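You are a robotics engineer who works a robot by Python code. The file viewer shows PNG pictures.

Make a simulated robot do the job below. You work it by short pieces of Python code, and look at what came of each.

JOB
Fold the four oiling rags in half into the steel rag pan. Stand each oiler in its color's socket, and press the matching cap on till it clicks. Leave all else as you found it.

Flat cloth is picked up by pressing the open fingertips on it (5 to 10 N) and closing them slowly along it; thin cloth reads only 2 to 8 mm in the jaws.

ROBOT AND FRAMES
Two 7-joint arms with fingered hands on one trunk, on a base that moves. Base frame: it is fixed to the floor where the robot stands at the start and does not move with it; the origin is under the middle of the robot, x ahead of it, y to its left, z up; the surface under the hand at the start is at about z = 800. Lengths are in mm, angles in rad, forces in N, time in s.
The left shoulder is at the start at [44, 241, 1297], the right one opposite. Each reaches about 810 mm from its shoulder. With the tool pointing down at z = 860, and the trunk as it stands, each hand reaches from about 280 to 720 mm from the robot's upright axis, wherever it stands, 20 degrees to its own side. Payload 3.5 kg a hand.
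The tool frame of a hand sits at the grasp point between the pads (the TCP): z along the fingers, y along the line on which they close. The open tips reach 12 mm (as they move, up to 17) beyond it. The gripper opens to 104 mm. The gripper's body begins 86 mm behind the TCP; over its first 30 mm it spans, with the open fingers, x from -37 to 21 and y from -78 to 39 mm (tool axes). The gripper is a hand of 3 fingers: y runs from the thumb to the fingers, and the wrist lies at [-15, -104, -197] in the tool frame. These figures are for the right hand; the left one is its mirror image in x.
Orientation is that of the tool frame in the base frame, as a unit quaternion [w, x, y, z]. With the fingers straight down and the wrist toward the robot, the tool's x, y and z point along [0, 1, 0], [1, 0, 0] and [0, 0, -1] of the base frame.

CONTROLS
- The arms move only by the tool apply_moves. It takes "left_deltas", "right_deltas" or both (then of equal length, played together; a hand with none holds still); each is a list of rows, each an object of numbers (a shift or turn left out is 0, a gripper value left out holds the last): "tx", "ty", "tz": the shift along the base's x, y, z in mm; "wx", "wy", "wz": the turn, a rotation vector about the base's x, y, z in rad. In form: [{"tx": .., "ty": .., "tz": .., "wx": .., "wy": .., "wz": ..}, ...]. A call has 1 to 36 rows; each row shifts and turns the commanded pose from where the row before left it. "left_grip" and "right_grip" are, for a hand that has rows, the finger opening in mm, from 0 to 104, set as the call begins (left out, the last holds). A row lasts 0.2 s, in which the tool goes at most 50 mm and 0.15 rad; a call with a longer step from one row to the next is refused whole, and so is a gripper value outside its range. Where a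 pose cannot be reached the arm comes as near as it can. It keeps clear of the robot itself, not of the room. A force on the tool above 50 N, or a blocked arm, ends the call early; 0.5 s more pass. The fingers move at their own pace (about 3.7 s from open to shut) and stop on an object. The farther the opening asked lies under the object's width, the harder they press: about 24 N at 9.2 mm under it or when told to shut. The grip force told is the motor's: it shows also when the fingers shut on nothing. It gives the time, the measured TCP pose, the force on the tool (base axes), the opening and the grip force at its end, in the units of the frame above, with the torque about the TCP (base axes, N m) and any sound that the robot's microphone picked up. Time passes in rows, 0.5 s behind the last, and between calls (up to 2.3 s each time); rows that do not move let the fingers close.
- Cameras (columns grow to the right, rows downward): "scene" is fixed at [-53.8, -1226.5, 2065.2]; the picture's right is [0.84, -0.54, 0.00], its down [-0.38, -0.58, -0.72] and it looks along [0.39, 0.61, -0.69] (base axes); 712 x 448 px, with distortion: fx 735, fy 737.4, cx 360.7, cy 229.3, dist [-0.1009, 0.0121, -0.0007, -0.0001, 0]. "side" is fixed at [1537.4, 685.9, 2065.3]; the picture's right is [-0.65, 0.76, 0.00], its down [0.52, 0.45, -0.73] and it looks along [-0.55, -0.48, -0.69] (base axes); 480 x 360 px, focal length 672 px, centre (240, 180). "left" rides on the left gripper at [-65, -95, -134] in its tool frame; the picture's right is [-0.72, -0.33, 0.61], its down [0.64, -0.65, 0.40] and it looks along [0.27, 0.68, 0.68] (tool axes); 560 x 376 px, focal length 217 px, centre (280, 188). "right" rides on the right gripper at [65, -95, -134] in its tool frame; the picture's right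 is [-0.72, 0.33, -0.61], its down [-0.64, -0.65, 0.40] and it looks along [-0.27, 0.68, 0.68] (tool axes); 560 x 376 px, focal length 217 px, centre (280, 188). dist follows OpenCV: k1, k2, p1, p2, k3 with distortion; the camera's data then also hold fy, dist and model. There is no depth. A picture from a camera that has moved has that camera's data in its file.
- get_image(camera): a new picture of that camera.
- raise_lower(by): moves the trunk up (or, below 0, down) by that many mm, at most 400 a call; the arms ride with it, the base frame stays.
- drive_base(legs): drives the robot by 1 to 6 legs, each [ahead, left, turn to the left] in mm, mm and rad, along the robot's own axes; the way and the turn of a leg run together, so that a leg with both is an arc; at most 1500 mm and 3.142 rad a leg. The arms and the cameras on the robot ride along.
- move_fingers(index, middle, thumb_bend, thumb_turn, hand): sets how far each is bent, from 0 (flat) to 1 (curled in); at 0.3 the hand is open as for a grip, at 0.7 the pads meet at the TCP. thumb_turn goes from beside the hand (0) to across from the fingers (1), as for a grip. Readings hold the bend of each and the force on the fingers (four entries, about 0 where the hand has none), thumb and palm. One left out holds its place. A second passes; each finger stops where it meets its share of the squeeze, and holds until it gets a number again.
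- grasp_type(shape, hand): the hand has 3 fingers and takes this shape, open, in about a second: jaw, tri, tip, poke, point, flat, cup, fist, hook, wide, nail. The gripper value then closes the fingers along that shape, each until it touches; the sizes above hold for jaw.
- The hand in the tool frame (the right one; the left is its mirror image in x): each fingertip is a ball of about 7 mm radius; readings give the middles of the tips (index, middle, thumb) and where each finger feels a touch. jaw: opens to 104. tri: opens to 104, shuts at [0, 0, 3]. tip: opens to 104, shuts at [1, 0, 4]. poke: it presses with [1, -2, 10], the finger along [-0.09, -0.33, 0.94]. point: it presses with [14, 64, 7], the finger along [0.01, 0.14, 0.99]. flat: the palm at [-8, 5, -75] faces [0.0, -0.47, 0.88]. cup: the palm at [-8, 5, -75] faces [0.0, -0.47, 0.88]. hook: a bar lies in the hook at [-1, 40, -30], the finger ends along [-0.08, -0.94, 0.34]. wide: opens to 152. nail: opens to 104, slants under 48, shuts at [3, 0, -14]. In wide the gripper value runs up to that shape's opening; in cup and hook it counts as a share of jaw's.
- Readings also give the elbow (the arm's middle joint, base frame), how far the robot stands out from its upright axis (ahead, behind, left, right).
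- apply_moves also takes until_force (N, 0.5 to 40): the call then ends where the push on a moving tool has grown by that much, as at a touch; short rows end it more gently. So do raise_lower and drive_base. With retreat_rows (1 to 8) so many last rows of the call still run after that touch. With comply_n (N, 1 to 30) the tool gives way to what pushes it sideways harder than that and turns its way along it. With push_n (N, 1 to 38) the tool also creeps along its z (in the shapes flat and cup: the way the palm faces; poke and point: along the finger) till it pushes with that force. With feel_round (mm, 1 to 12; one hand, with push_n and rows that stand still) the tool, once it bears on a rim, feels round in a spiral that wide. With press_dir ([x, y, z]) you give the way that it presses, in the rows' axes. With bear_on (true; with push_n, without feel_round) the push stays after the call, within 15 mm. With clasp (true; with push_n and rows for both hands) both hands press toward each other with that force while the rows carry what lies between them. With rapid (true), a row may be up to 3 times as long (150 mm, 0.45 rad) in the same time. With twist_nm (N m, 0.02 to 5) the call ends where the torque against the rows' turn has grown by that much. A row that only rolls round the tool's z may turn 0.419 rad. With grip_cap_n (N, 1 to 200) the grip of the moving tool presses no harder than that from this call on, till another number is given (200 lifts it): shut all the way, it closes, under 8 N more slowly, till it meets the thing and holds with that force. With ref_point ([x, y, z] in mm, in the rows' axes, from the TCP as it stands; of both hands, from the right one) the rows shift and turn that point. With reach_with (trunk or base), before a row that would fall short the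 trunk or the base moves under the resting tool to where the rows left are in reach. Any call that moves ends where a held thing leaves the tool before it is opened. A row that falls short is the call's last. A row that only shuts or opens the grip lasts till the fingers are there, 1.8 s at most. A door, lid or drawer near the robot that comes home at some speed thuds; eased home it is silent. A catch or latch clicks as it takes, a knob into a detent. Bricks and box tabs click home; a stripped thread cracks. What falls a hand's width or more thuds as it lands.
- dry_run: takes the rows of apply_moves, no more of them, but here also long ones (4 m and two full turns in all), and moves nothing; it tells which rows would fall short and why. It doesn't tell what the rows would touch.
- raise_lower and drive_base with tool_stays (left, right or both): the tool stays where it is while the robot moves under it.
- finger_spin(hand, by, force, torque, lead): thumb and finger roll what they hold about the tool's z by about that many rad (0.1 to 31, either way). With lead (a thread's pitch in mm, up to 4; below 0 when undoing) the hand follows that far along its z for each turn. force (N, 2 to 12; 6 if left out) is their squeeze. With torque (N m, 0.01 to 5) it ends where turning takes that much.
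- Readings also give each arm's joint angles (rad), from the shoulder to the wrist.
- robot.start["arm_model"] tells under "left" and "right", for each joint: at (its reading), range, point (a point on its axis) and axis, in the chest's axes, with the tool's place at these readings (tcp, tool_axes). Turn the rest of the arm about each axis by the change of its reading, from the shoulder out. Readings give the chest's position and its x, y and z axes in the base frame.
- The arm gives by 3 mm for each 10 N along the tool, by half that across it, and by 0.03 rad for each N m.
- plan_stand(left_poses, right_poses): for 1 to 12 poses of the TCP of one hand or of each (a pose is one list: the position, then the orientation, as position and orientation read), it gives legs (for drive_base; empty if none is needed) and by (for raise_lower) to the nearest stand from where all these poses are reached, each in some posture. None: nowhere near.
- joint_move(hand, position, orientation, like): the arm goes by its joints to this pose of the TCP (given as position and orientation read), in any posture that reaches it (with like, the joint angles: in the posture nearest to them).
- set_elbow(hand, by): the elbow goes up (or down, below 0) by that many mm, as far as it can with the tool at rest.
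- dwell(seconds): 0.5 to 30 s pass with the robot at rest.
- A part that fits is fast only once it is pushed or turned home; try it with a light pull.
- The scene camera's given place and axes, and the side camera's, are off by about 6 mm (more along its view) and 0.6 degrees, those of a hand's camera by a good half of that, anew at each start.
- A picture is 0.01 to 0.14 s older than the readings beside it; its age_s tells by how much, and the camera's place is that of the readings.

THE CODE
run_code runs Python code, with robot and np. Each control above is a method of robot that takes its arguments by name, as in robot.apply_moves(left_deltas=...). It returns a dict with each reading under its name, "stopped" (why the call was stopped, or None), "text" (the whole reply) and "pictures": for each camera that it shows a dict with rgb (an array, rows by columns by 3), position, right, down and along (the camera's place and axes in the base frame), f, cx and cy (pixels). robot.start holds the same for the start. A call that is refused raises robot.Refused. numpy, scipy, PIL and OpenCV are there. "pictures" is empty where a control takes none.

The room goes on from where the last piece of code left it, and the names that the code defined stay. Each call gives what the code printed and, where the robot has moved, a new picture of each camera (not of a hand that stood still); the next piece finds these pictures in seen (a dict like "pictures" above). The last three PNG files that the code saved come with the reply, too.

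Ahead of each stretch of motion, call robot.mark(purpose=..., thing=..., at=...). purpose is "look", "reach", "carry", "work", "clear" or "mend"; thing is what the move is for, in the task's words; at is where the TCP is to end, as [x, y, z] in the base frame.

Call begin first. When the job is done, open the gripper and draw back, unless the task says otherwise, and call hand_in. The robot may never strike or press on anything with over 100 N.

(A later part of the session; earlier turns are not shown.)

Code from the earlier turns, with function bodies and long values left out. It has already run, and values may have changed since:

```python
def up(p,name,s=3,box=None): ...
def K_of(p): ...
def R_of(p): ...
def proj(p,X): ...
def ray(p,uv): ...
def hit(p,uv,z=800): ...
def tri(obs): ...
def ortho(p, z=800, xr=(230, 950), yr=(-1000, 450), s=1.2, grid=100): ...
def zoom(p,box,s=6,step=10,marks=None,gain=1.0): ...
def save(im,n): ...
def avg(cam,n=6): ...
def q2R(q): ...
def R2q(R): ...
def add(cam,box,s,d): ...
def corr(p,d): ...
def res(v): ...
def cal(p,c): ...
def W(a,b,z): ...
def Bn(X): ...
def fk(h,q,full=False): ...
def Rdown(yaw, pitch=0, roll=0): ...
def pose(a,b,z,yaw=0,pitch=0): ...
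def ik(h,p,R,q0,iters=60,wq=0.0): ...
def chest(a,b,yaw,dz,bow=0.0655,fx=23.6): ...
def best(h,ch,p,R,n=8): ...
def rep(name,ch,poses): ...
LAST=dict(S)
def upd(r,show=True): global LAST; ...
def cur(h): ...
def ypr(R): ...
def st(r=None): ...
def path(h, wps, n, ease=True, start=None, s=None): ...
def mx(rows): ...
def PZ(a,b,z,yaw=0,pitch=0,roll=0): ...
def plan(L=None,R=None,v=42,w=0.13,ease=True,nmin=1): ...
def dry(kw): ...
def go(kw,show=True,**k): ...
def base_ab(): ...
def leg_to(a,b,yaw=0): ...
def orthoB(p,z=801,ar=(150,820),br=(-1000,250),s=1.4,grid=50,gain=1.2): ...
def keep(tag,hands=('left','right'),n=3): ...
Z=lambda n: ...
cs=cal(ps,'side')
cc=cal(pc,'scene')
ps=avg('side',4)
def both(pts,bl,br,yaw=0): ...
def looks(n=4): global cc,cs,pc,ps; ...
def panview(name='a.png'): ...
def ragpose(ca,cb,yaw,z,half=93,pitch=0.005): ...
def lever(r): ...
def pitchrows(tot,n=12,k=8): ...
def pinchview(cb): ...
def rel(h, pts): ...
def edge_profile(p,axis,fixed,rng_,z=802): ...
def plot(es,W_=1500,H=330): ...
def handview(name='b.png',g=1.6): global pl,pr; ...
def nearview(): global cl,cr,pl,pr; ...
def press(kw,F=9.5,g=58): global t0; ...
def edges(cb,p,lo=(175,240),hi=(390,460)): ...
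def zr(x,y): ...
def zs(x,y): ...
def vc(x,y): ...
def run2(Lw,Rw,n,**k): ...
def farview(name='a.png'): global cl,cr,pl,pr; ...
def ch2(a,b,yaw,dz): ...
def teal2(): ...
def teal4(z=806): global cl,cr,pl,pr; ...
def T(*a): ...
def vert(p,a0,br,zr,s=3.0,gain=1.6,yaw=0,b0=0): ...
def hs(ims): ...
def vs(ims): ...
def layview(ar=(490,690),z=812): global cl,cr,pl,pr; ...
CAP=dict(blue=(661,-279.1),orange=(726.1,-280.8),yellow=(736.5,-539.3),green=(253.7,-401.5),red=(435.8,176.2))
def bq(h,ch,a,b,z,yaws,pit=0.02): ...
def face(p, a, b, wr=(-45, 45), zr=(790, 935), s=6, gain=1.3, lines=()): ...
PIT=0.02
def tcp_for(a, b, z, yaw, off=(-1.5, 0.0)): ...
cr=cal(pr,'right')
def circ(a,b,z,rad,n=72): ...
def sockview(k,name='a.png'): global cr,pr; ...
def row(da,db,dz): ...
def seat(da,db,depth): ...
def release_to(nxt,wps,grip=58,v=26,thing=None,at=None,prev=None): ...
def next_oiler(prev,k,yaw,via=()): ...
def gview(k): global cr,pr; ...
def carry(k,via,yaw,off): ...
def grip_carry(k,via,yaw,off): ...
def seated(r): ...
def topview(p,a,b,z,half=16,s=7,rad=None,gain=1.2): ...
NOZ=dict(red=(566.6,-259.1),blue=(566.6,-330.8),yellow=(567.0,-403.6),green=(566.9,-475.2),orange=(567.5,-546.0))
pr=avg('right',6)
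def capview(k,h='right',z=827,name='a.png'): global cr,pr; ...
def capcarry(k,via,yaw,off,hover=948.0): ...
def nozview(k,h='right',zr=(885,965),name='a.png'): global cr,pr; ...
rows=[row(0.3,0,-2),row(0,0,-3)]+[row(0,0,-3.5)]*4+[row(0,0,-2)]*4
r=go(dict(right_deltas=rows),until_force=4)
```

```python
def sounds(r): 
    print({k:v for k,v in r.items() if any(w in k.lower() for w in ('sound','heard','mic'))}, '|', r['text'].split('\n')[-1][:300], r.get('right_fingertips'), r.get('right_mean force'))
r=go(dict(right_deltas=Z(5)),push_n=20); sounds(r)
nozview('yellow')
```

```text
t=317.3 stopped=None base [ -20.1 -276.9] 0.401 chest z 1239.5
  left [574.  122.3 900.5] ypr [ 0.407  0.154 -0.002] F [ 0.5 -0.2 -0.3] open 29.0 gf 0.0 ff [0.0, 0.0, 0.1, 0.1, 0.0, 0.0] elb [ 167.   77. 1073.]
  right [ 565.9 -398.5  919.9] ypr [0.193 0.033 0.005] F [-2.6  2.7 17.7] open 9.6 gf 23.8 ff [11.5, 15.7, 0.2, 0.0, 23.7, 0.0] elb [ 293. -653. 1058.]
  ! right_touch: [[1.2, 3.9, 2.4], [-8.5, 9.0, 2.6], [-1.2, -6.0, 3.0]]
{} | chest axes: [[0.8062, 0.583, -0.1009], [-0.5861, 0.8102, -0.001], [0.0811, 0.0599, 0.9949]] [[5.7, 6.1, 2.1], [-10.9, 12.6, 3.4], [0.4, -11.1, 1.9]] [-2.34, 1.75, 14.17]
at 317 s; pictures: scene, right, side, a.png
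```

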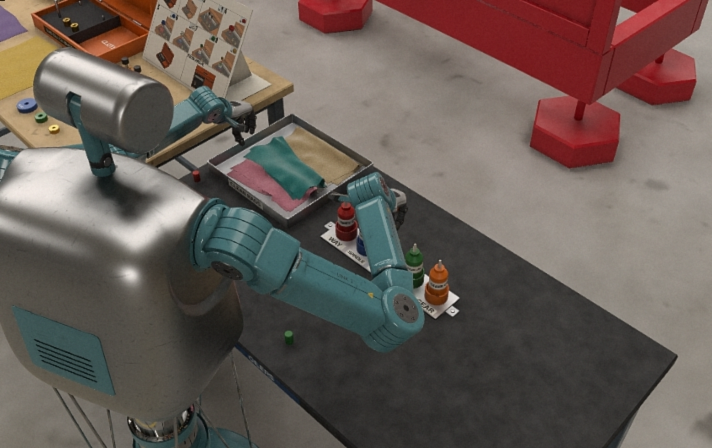

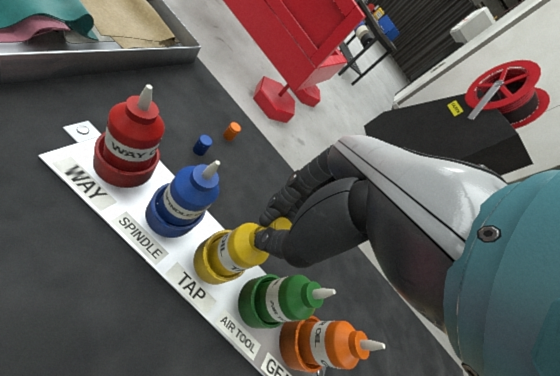

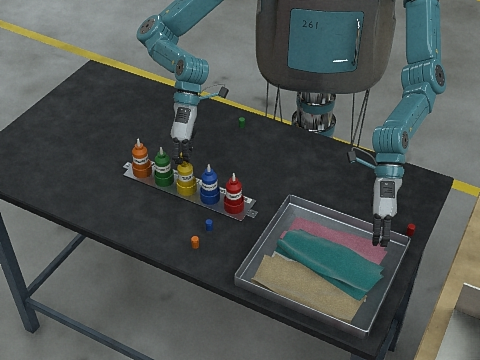

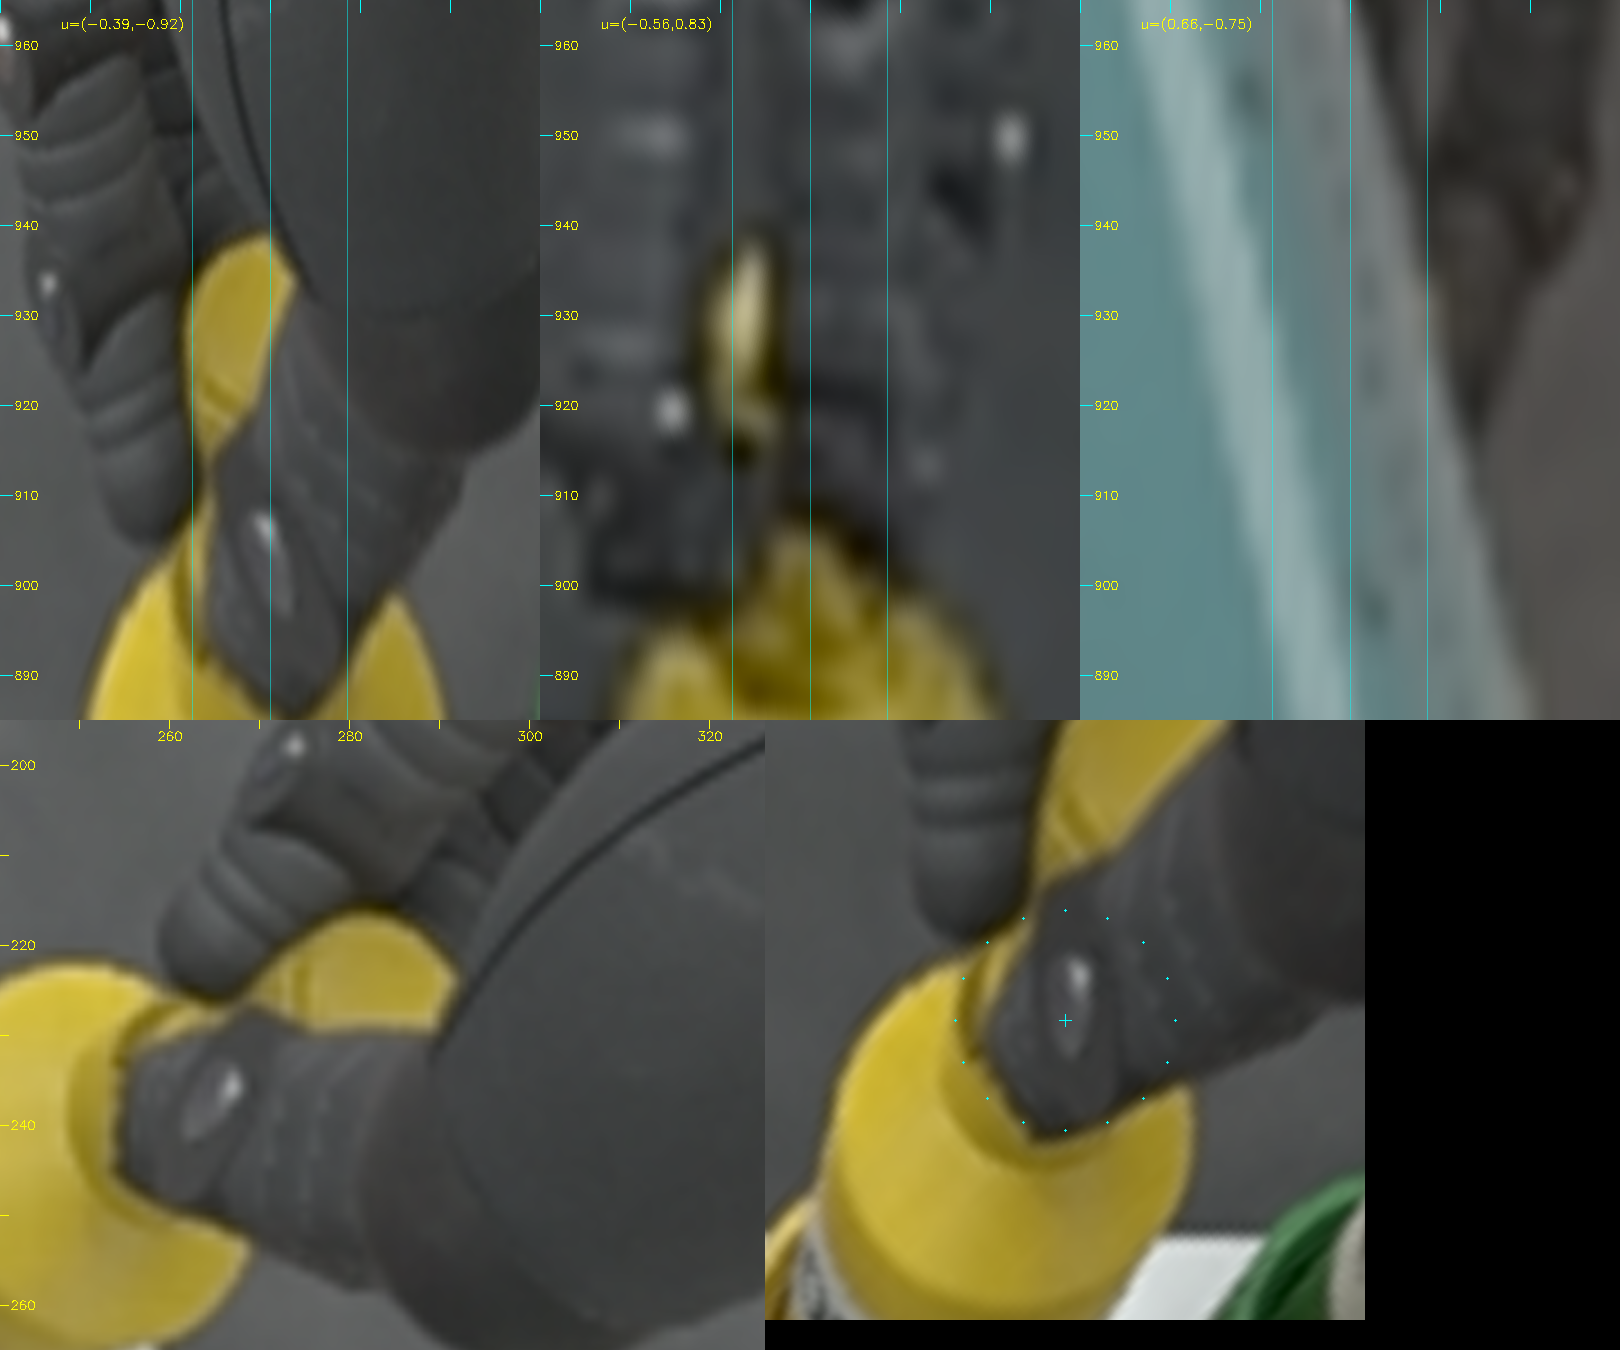

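```python
print(r['text']); print(list(r.keys()))
```

```text
time_s: 317.3
left_position: [533.4, 244.8, 900.5]
left_orientation: [0.036, 0.453, 0.888, 0.068]
left_contact_force: [0.5, -0.1, -0.3]
left_mean force: [0.52, -0.35, -0.32]
left_ft_torque: [0.04, 0.01, 0.03]
left_opening: 29.0
left_finger_force: 0.0
left_shape: jaw
left_bend: [0.58, 0.58, 0.59, 1.0]
left_finger forces: [0.0, 0.0, 0.1, 0.1, 0.0, 0.0]
left_fingertips: [[-6.2, 21.8, 3.6], [11.3, 21.9, 4.0], [0.6, -23.5, 3.5]]
left_joint angles: [1.026, 0.091, -0.653, 0.911, 0.18, -0.965, 0.543]
left_elbow: [146.0, 112.0, 1073.0]
right_position: [639.3, -265.2, 919.9]
right_orientation: [0.007, 0.547, 0.837, 0.015]
right_contact_force: [-3.1, 2.1, 17.7]
right_mean force: [-2.34, 1.75, 14.17]
right_ft_torque: [-0.16, -0.02, -0.05]
right_opening: 9.6
right_finger_force: 23.8
right_shape: jaw
right_bend: [0.71, 0.66, 0.67, 1.0]
right_finger forces: [11.5, 15.7, 0.2, 0.0, 23.7, 0.0]
right_fingertips: [[5.7, 6.1, 2.1], [-10.9, 12.6, 3.4], [0.4, -11.1, 1.9]]
right_touch: [[1.2, 3.9, 2.4], [-8.5, 9.0, 2.6], [-1.2, -6.0, 3.0]]
right_joint angles: [0.393, 0.899, -0.368, 2.014, 0.503, -1.342, 0.796]
right_elbow: [429.0, -573.0, 1058.0]
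right joints allow a turn about the tool's z of: [0.873, -3.491]
trunk travel left (down, up): [-334.0, 421.0]
robot x, y, heading: [40.9, -274.6, 0.621]
stands out: [760.0, 240.0, 330.0, 550.0]
chest position: [68.8, -251.3, 1239.5]
chest axes: [[0.8062, 0.583, -0.1009], [-0.5861, 0.8102, -0.001], [0.0811, 0.0599, 0.9949]]
['stopped', 'text', 'time_s', 'left_position', 'left_orientation', 'left_contact_force', 'left_mean force', 'left_ft_torque', 'left_opening', 'left_finger_force', 'left_shape', 'left_bend', 'left_finger forces', 'left_fingertips', 'left_joint angles', 'left_elbow', 'right_position', 'right_orientation', 'right_contact_force', 'right_mean force', 'right_ft_torque', 'right_opening', 'right_finger_force', 'right_shape', 'right_bend', 'right_finger forces', 'right_fingertips', 'right_touch', 'right_joint angles', 'right_elbow', "right joints allow a turn about the tool's z of", 'trunk travel left (down, up)', 'robot x, y, heading', 'stands out', 'chest position', 'chest axes', 'pictures']
at 317 s; pictures: none, as the robot has not moved
```

```python
rows=[row(0,0,2.5),row(0,0,1.5)]+Z(1)+[row(0,0,6),row(0,0,10),row(0,0,8)]
r=go(dict(right_deltas=rows),right_grip=24)
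nozview('yellow')
```

```text
t=319.0 stopped=None base [ -20.1 -276.9] 0.401 chest z 1239.4
  left [575.3 122.  900.2] ypr [ 0.407  0.151 -0.001] F [ 0.5 -0.4 -0.3] open 29.0 gf 0.1 ff [0.0, 0.0, 0.1, 0.0, 0.0, 0.0] elb [ 167.   77. 1073.]
  right [ 564.6 -400.3  938.1] ypr [0.196 0.021 0.004] F [-0.   0.7 -0.4] open 25.3 gf 0.1 ff [0.0, 0.1, 0.0, 0.0, 0.0, 0.0] elb [ 298. -654. 1064.]
at 319 s; pictures: scene, right, side, a.png
```

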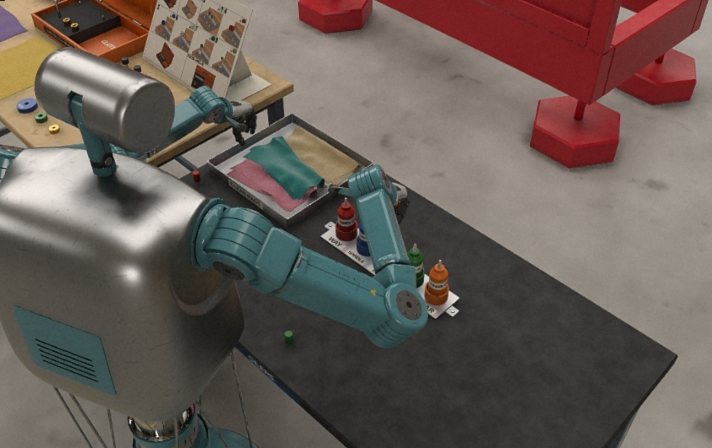

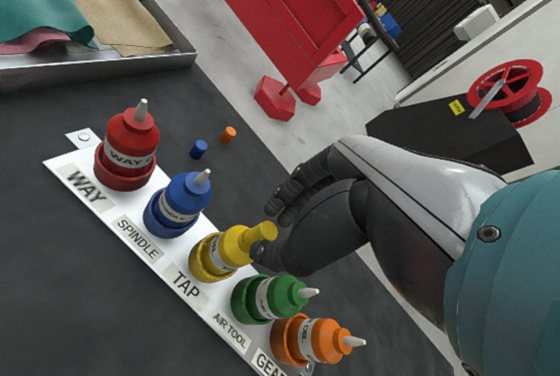

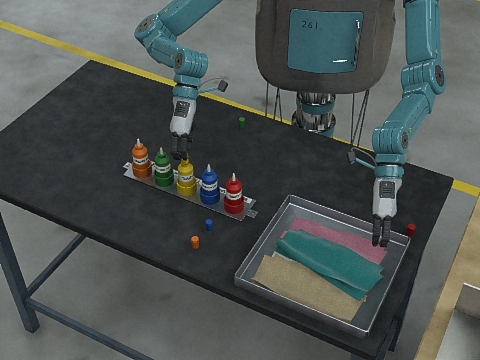

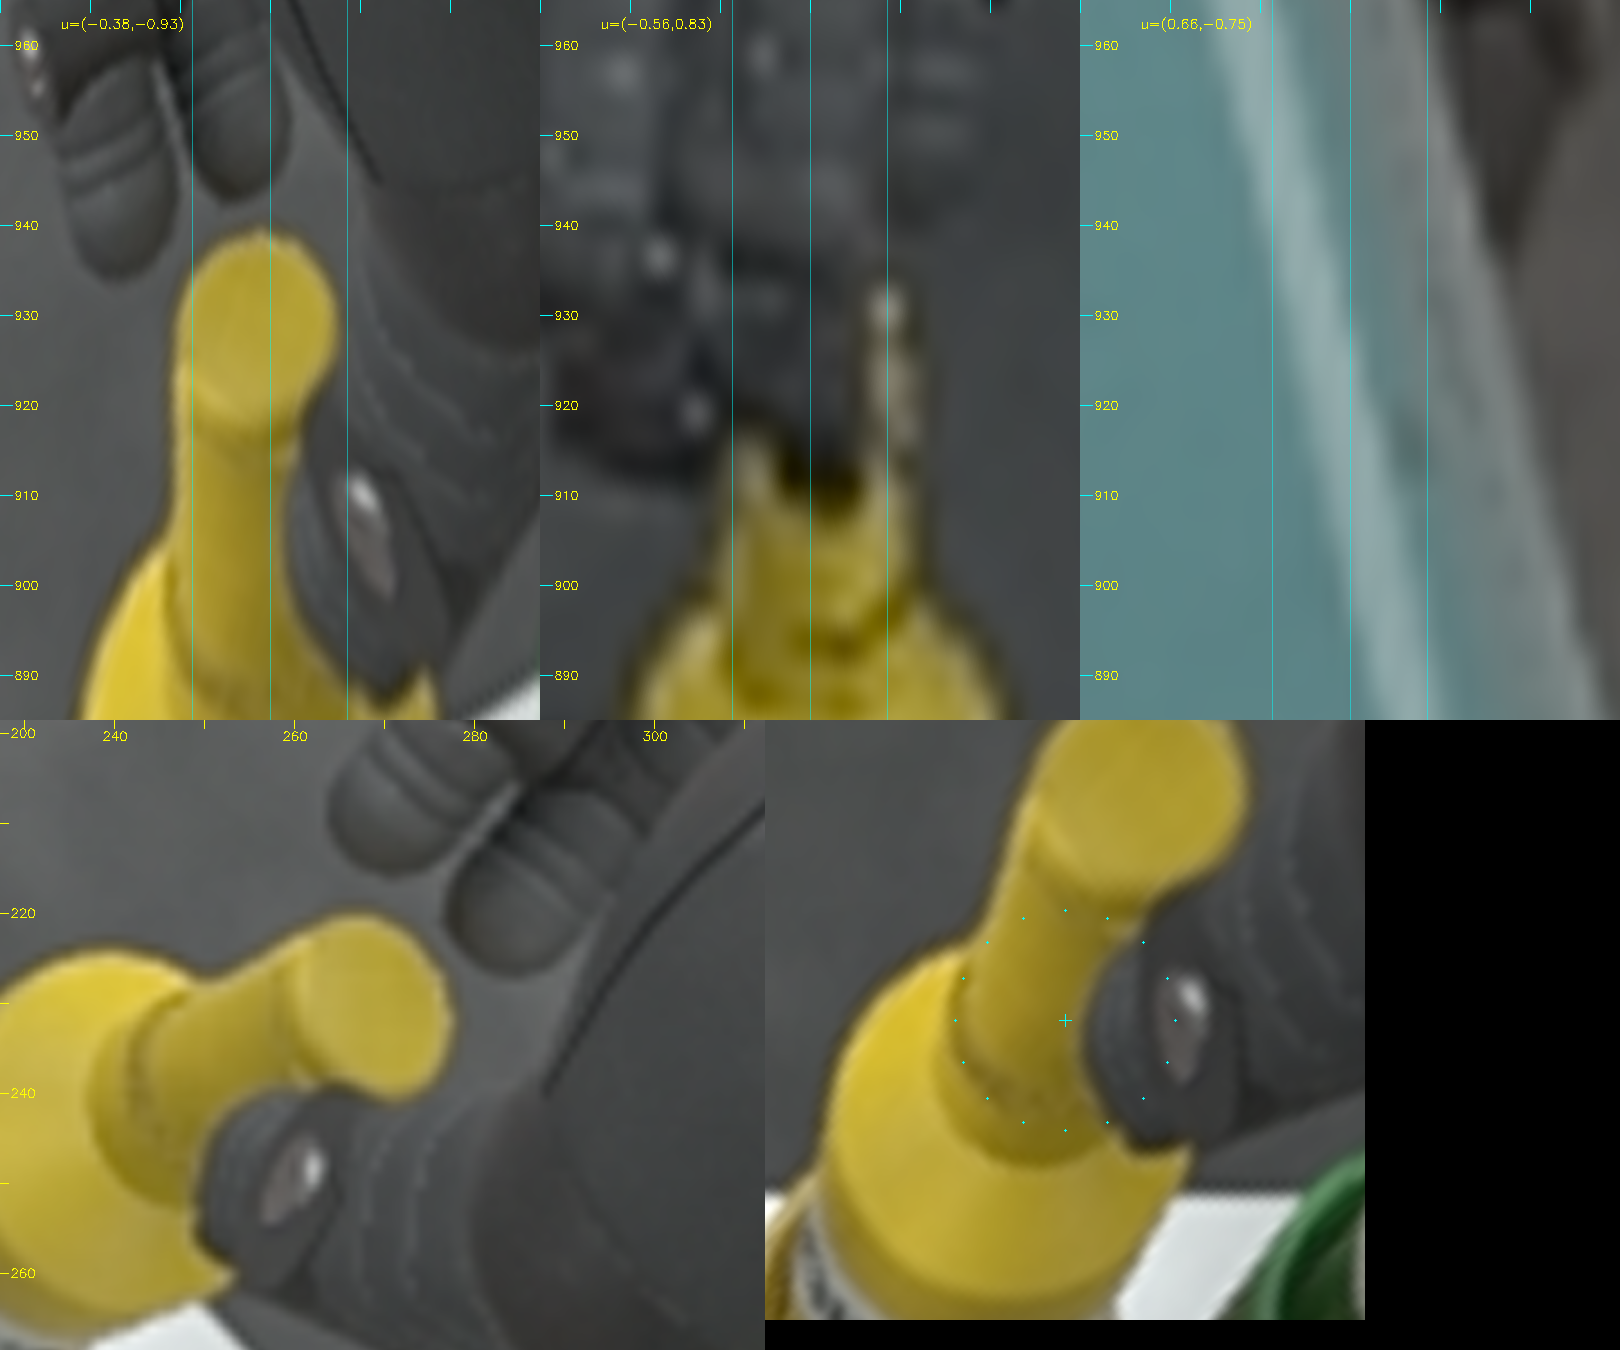

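```python
print(cur('right'),cur('left'))
print(NOZ,CAP)
```

```text
(array([ 638.4, -267.3,  938.1]), array([[-0.40401969,  0.91458066,  0.01761561],
       [ 0.91474058,  0.40385177,  0.0123861 ],
       [ 0.00421399,  0.02111795, -0.99976811]])) (array([534.7, 244.8, 900.2]), array([[-0.58691182,  0.80026454,  0.12292752],
       [ 0.80964954,  0.58038034,  0.08732855],
       [-0.00145878,  0.15078237, -0.98856591]]))
{'red': (566.6, -259.1), 'blue': (566.6, -330.8), 'yellow': (567.0, -403.6), 'green': (566.9, -475.2), 'orange': (568.0, -546.6)} {'blue': (661.3, -279.1), 'orange': (726.8, -280.9), 'yellow': (737.2, -540.3), 'green': (253.7, -401.5), 'red': (435.8, 176.2)}
at 319 s; pictures: none, as the robot has not moved
```

```python
nozview('yellow')
save(cs['rgb'] if 'rgb' in cs else ps['rgb'],'b.png'); save(cr['rgb'],'c.png')
print({k:v for k,v in LAST.items() if k not in('text','pictures')})
```

```text
Traceback (most recent call last):
  File "code122", line 2, in <module>
    save(cs['rgb'] if 'rgb' in cs else ps['rgb'],'b.png'); save(cr['rgb'],'c.png')
    ~~~~^^^^^^^^^^^^^^^^^^^^^^^^^^^^^^^^^^^^^^^^^^^^^^^^^
  File "code3", line 22, in save
    def save(im,n): Image.fromarray(im).save(n)
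                    ~~~~~~~~~~~~~~~^^^^
TypeError: Cannot handle this data type: (1, 1, 3), <f4
at 319 s; pictures: a.png
```

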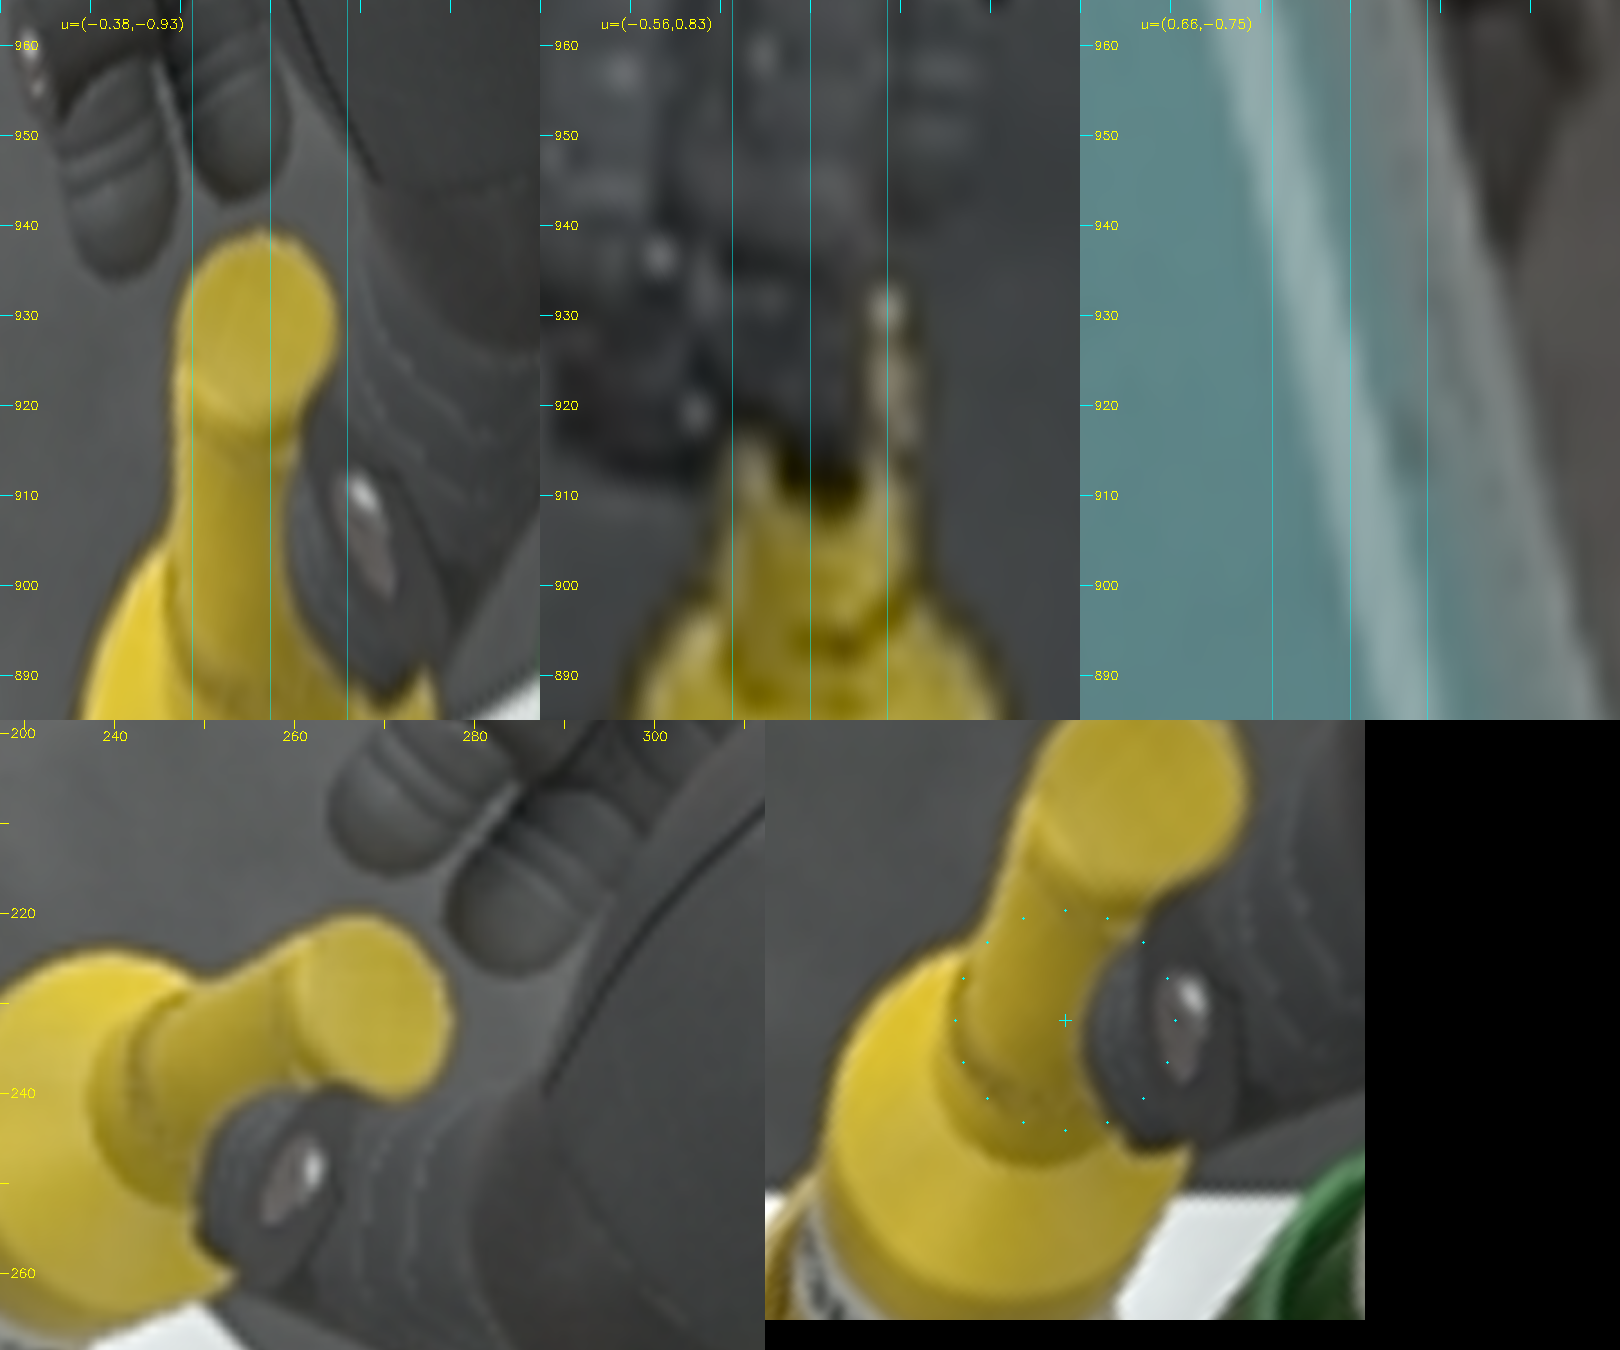

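```python
NOZ['yellow']=(567.2,-402.5)
tgt=tcp_for(*NOZ['yellow'],944.5,0.2,(-2.3,1.7))
robot.mark(purpose='work',thing='yellow cap',at=list(tgt[0]-[0,0,7]))
p0=Bn(cur('right')[0]); t=Bn(tgt[0]); print(p0,t)
rows=[row((t[0]-p0[0])*.5,(t[1]-p0[1])*.5,8.0),row((t[0]-p0[0])*.5,(t[1]-p0[1])*.5,t[2]-p0[2]-8.0)]+Z(3)
r=go(dict(right_deltas=rows),right_grip=0); sounds(r)
nozview('yellow')
```

```text
[ 564.56652522 -400.33547008  938.1       ] [ 565.07694736 -400.58358473  944.5       ]
t=320.5 stopped=None base [ -20.1 -276.9] 0.401 chest z 1239.4
  left [575.3 122.  900.1] ypr [ 0.407  0.151 -0.001] F [ 0.5 -0.6 -0.3] open 29.0 gf 0.1 ff [0.1, 0.0, 0.0, 0.0, 0.0, 0.1] elb [ 167.   77. 1073.]
  right [ 565.3 -400.5  944.6] ypr [0.196 0.021 0.004] F [0.1 0.8 0.3] open 0.0 gf 13.3 ff [0.0, 0.0, 0.0, 0.0, 0.0, 0.0] elb [ 300. -653. 1066.]
{} | chest axes: [[0.806, 0.583, -0.1021], [-0.5861, 0.8103, 0.0], [0.0827, 0.0598, 0.9948]] [[6.2, 5.1, 4.0], [-10.5, 3.0, 3.5], [0.3, -7.3, 3.0]] [-0.25, 0.81, 0.39]
at 320 s; pictures: scene, right, side, a.png
```

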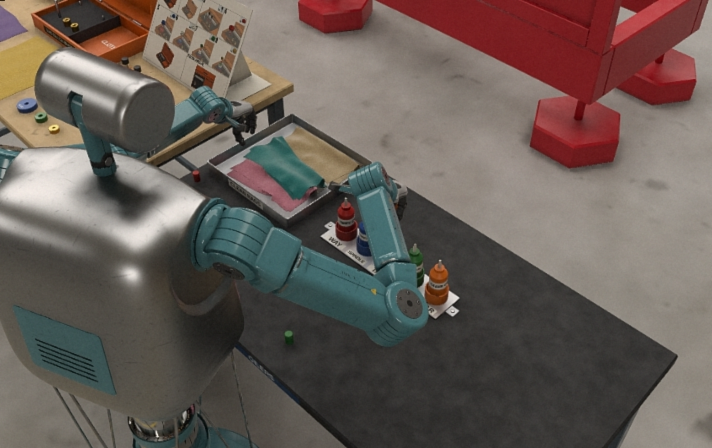

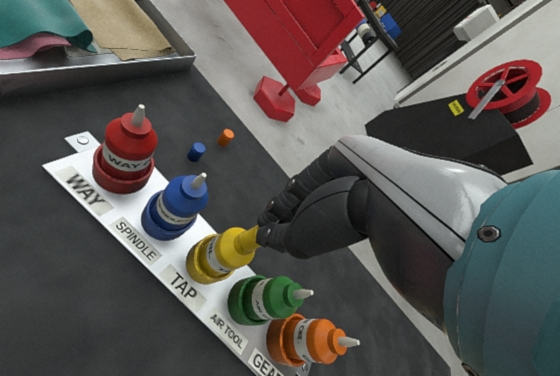

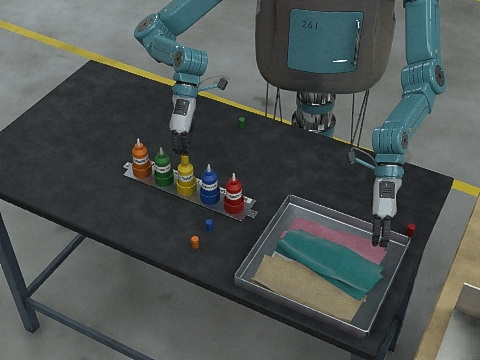

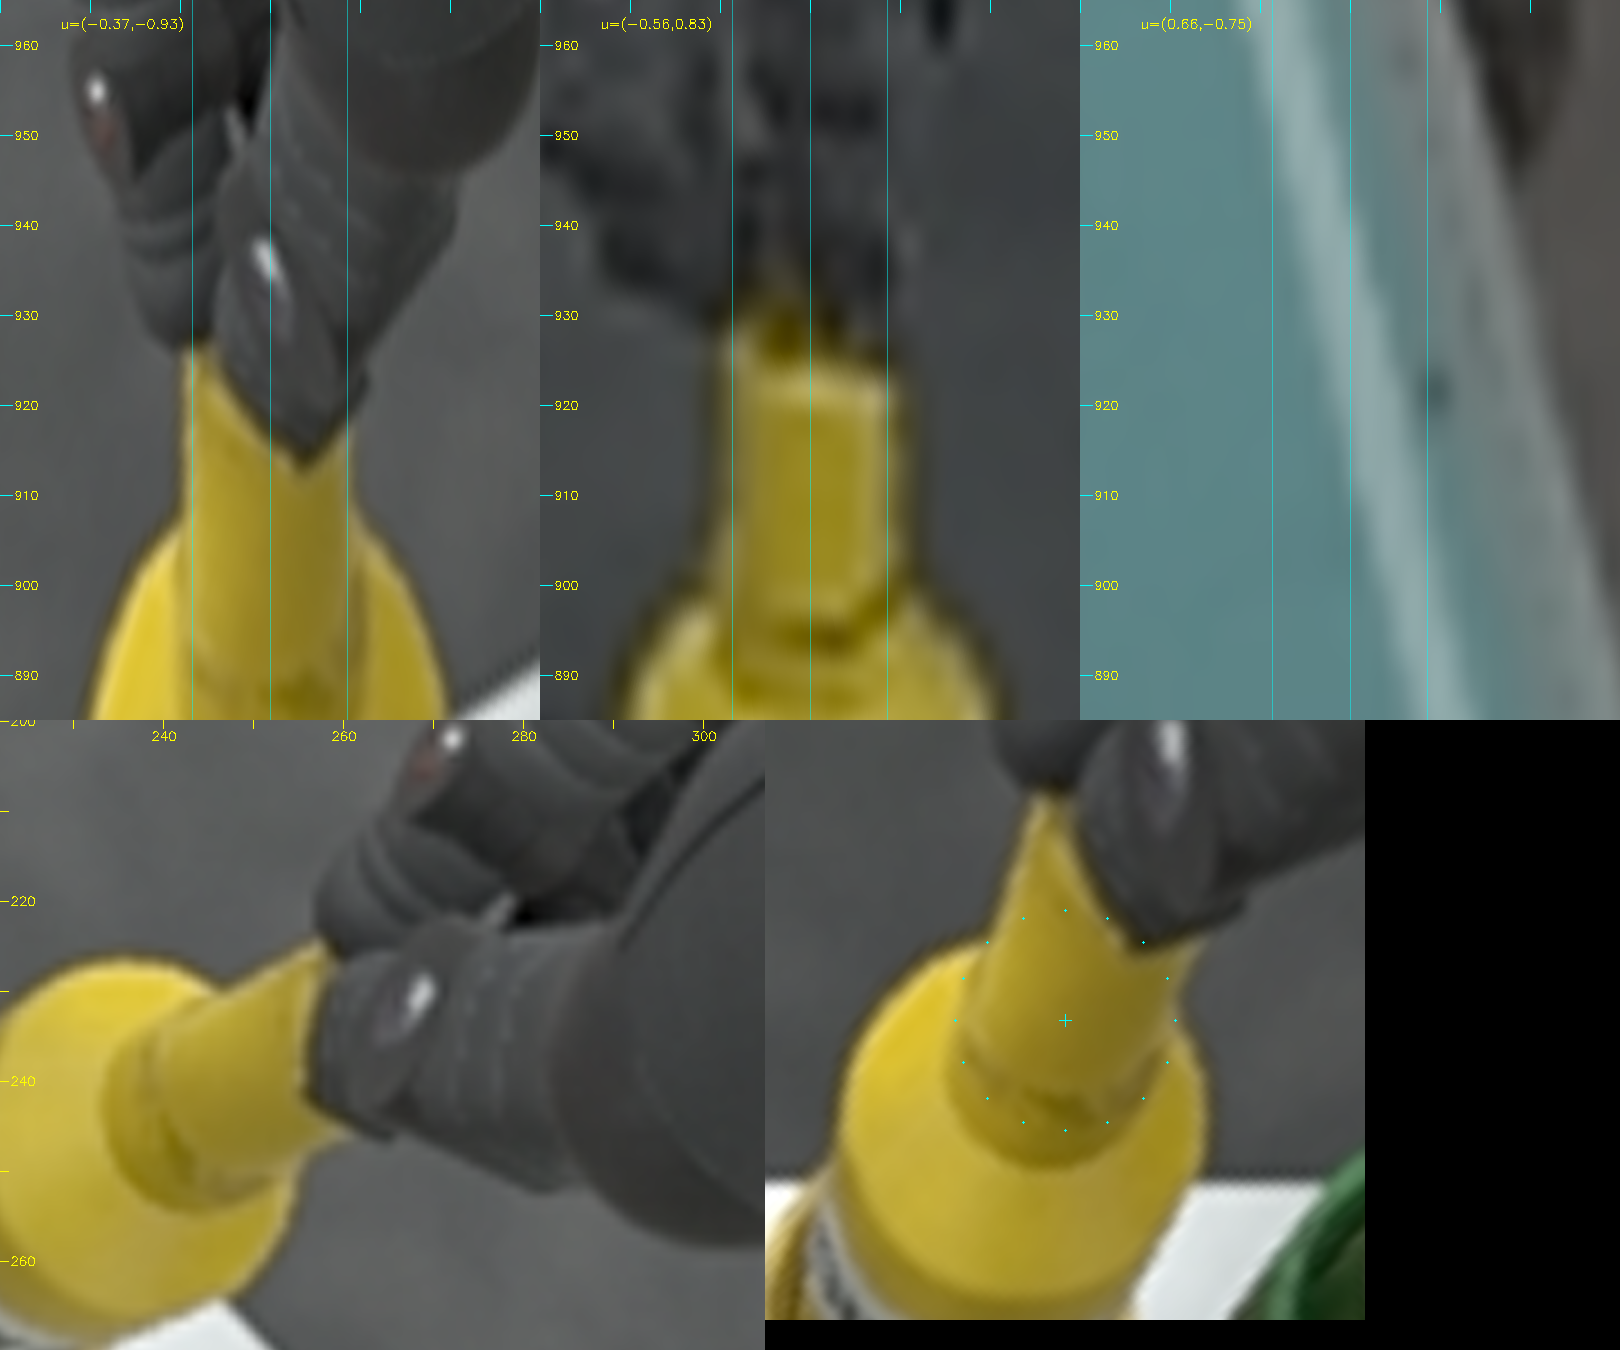

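```python
r=go(dict(right_deltas=Z(8)),push_n=35,press_dir=[0,0,-1]); print(r['text'])
nozview('yellow')
```

```text
t=322.2 stopped=None base [ -20.2 -276.9] 0.401 chest z 1239.7
  left [572.9 122.  901.2] ypr [ 0.407  0.154 -0.002] F [ 0.3 -0.3 -0.5] open 29.0 gf 0.0 ff [0.0, 0.0, 0.1, 0.1, 0.0, 0.1] elb [ 167.   77. 1073.]
  right [ 567.5 -400.   940.5] ypr [0.193 0.044 0.005] F [-3.6 -2.7 35.9] open 0.0 gf 5.0 ff [18.5, 0.0, 0.0, 0.0, 22.5, 0.0] elb [ 298. -653. 1063.]
  ! right_touch: [[3.6, 3.2, 8.9], -, [-2.0, -6.8, 8.9]]
  ! heard: snap
time_s: 322.2
left_position: [532.4, 244.2, 901.2]
left_orientation: [0.036, 0.453, 0.888, 0.068]
left_contact_force: [0.4, -0.2, -0.5]
left_mean force: [0.64, -0.27, -0.5]
left_ft_torque: [0.06, -0.01, 0.04]
left_opening: 29.0
left_finger_force: 0.0
left_shape: jaw
left_bend: [0.58, 0.58, 0.59, 1.0]
left_finger forces: [0.0, 0.0, 0.1, 0.1, 0.0, 0.1]
left_fingertips: [[-6.2, 21.8, 3.6], [11.3, 21.9, 4.0], [0.6, -23.5, 3.5]]
left_joint angles: [1.025, 0.091, -0.653, 0.911, 0.18, -0.963, 0.543]
left_elbow: [146.0, 112.0, 1073.0]
right_position: [641.2, -266.3, 940.5]
right_orientation: [0.01, 0.547, 0.837, 0.02]
right_contact_force: [-2.9, -3.4, 35.9]
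right_mean force: [-1.35, -1.55, 23.96]
right_ft_torque: [-0.19, 0.12, -0.07]
right_opening: 0.0
right_finger_force: 5.0
right_shape: jaw
right_bend: [0.71, 0.72, 0.7, 1.0]
right_finger forces: [18.5, 0.0, 0.0, 0.0, 22.5, 0.0]
right_fingertips: [[5.3, 1.4, 2.9], [-11.0, 0.5, 2.1], [0.3, -7.3, 3.0]]
right_touch: [[3.6, 3.2, 8.9], -, [-2.0, -6.8, 8.9]]
right_joint angles: [0.421, 0.909, -0.347, 2.037, 0.531, -1.382, 0.789]
right_elbow: [433.0, -572.0, 1063.0]
right joints allow a turn about the tool's z of: [0.873, -3.491]
trunk travel left (down, up): [-334.0, 421.0]
robot x, y, heading: [40.8, -274.6, 0.621]
stands out: [760.0, 240.0, 330.0, 550.0]
chest position: [67.2, -252.0, 1239.7]
chest axes: [[0.8064, 0.583, -0.0994], [-0.586, 0.8103, -0.0014], [0.0797, 0.0593, 0.995]]
heard: snap
at 322 s; pictures: scene, right, side, a.png
```

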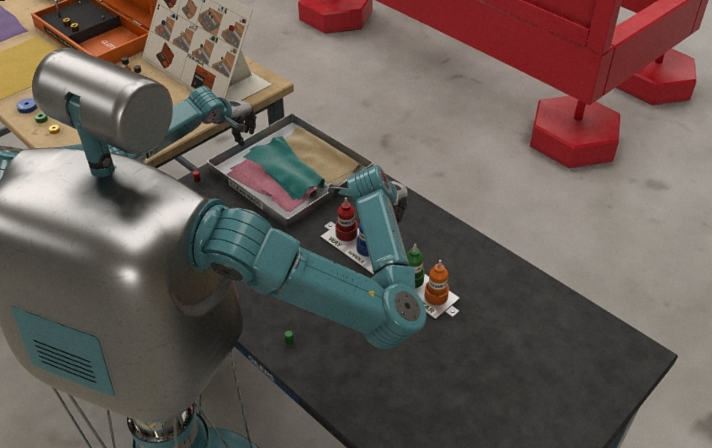

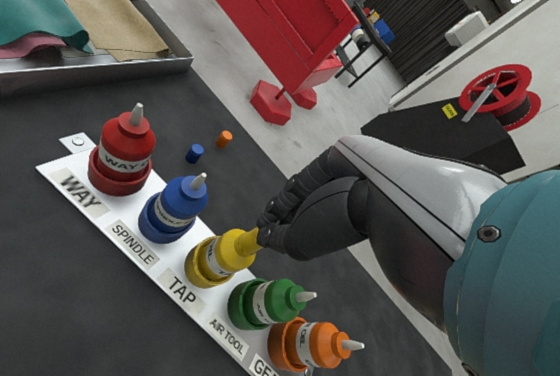

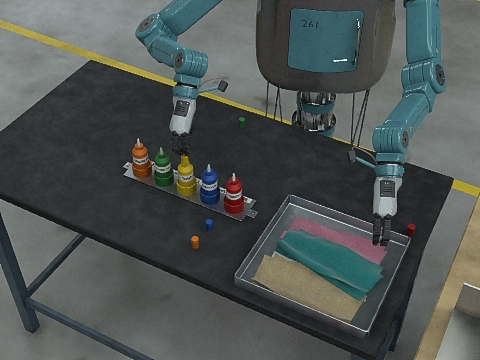

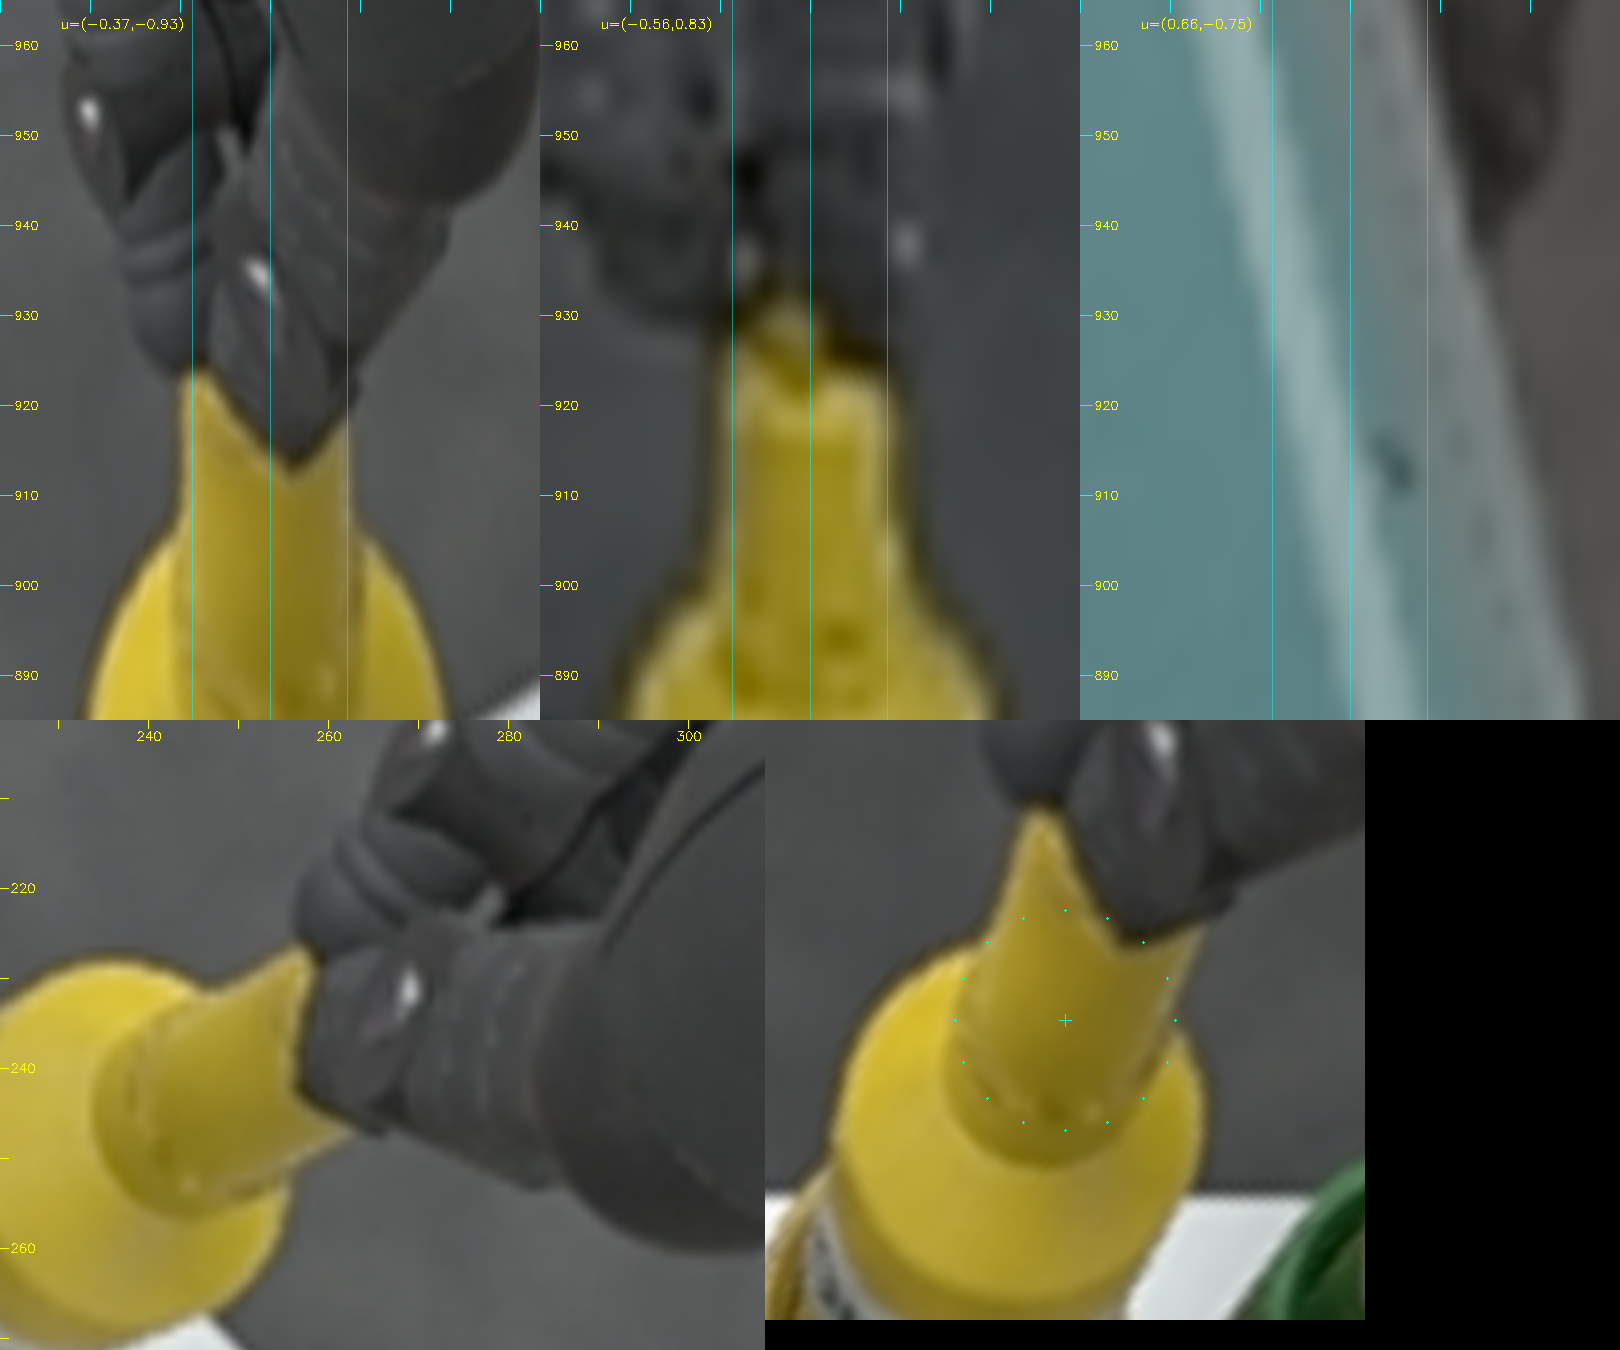

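```python
r=robot.get_image(camera='right'); print(r['text'][:1500])
```

```text
taken
at 322 s; pictures: none, as the robot has not moved
```

```python
tgt=tcp_for(*NOZ['yellow'],921.5,0.2,(-2.8,1.0))
robot.mark(purpose='work',thing='yellow cap (light pull check)',at=list(tgt[0]))
r=go(dict(right_deltas=[row(0,0,4.0)]+Z(1)),right_grip=28); print(r['right_fingertips'])
nozview('yellow')
```

```text
t=323.1 stopped=None base [ -20.1 -276.9] 0.401 chest z 1239.5
  left [573.8 122.6 901.1] ypr [ 0.407  0.154 -0.002] F [ 0.9 -0.7 -0.8] open 29.0 gf 0.0 ff [0.0, 0.0, 0.1, 0.0, 0.0, 0.1] elb [ 167.   77. 1073.]
  right [ 566.6 -398.6  939.2] ypr [0.199 0.043 0.004] F [-2.   0.7 23.8] open 26.3 gf 0.1 ff [13.5, 8.7, 0.1, 0.0, 0.0, 0.0] elb [ 297. -654. 1062.]
  ! right_touch: [[0.7, 16.0, 9.6], [-7.6, 16.1, 9.1], -]
[[4.4, 15.4, 2.1], [-10.8, 18.6, 0.9], [-0.8, -23.0, 2.8]]
at 323 s; pictures: scene, right, side, a.png
```

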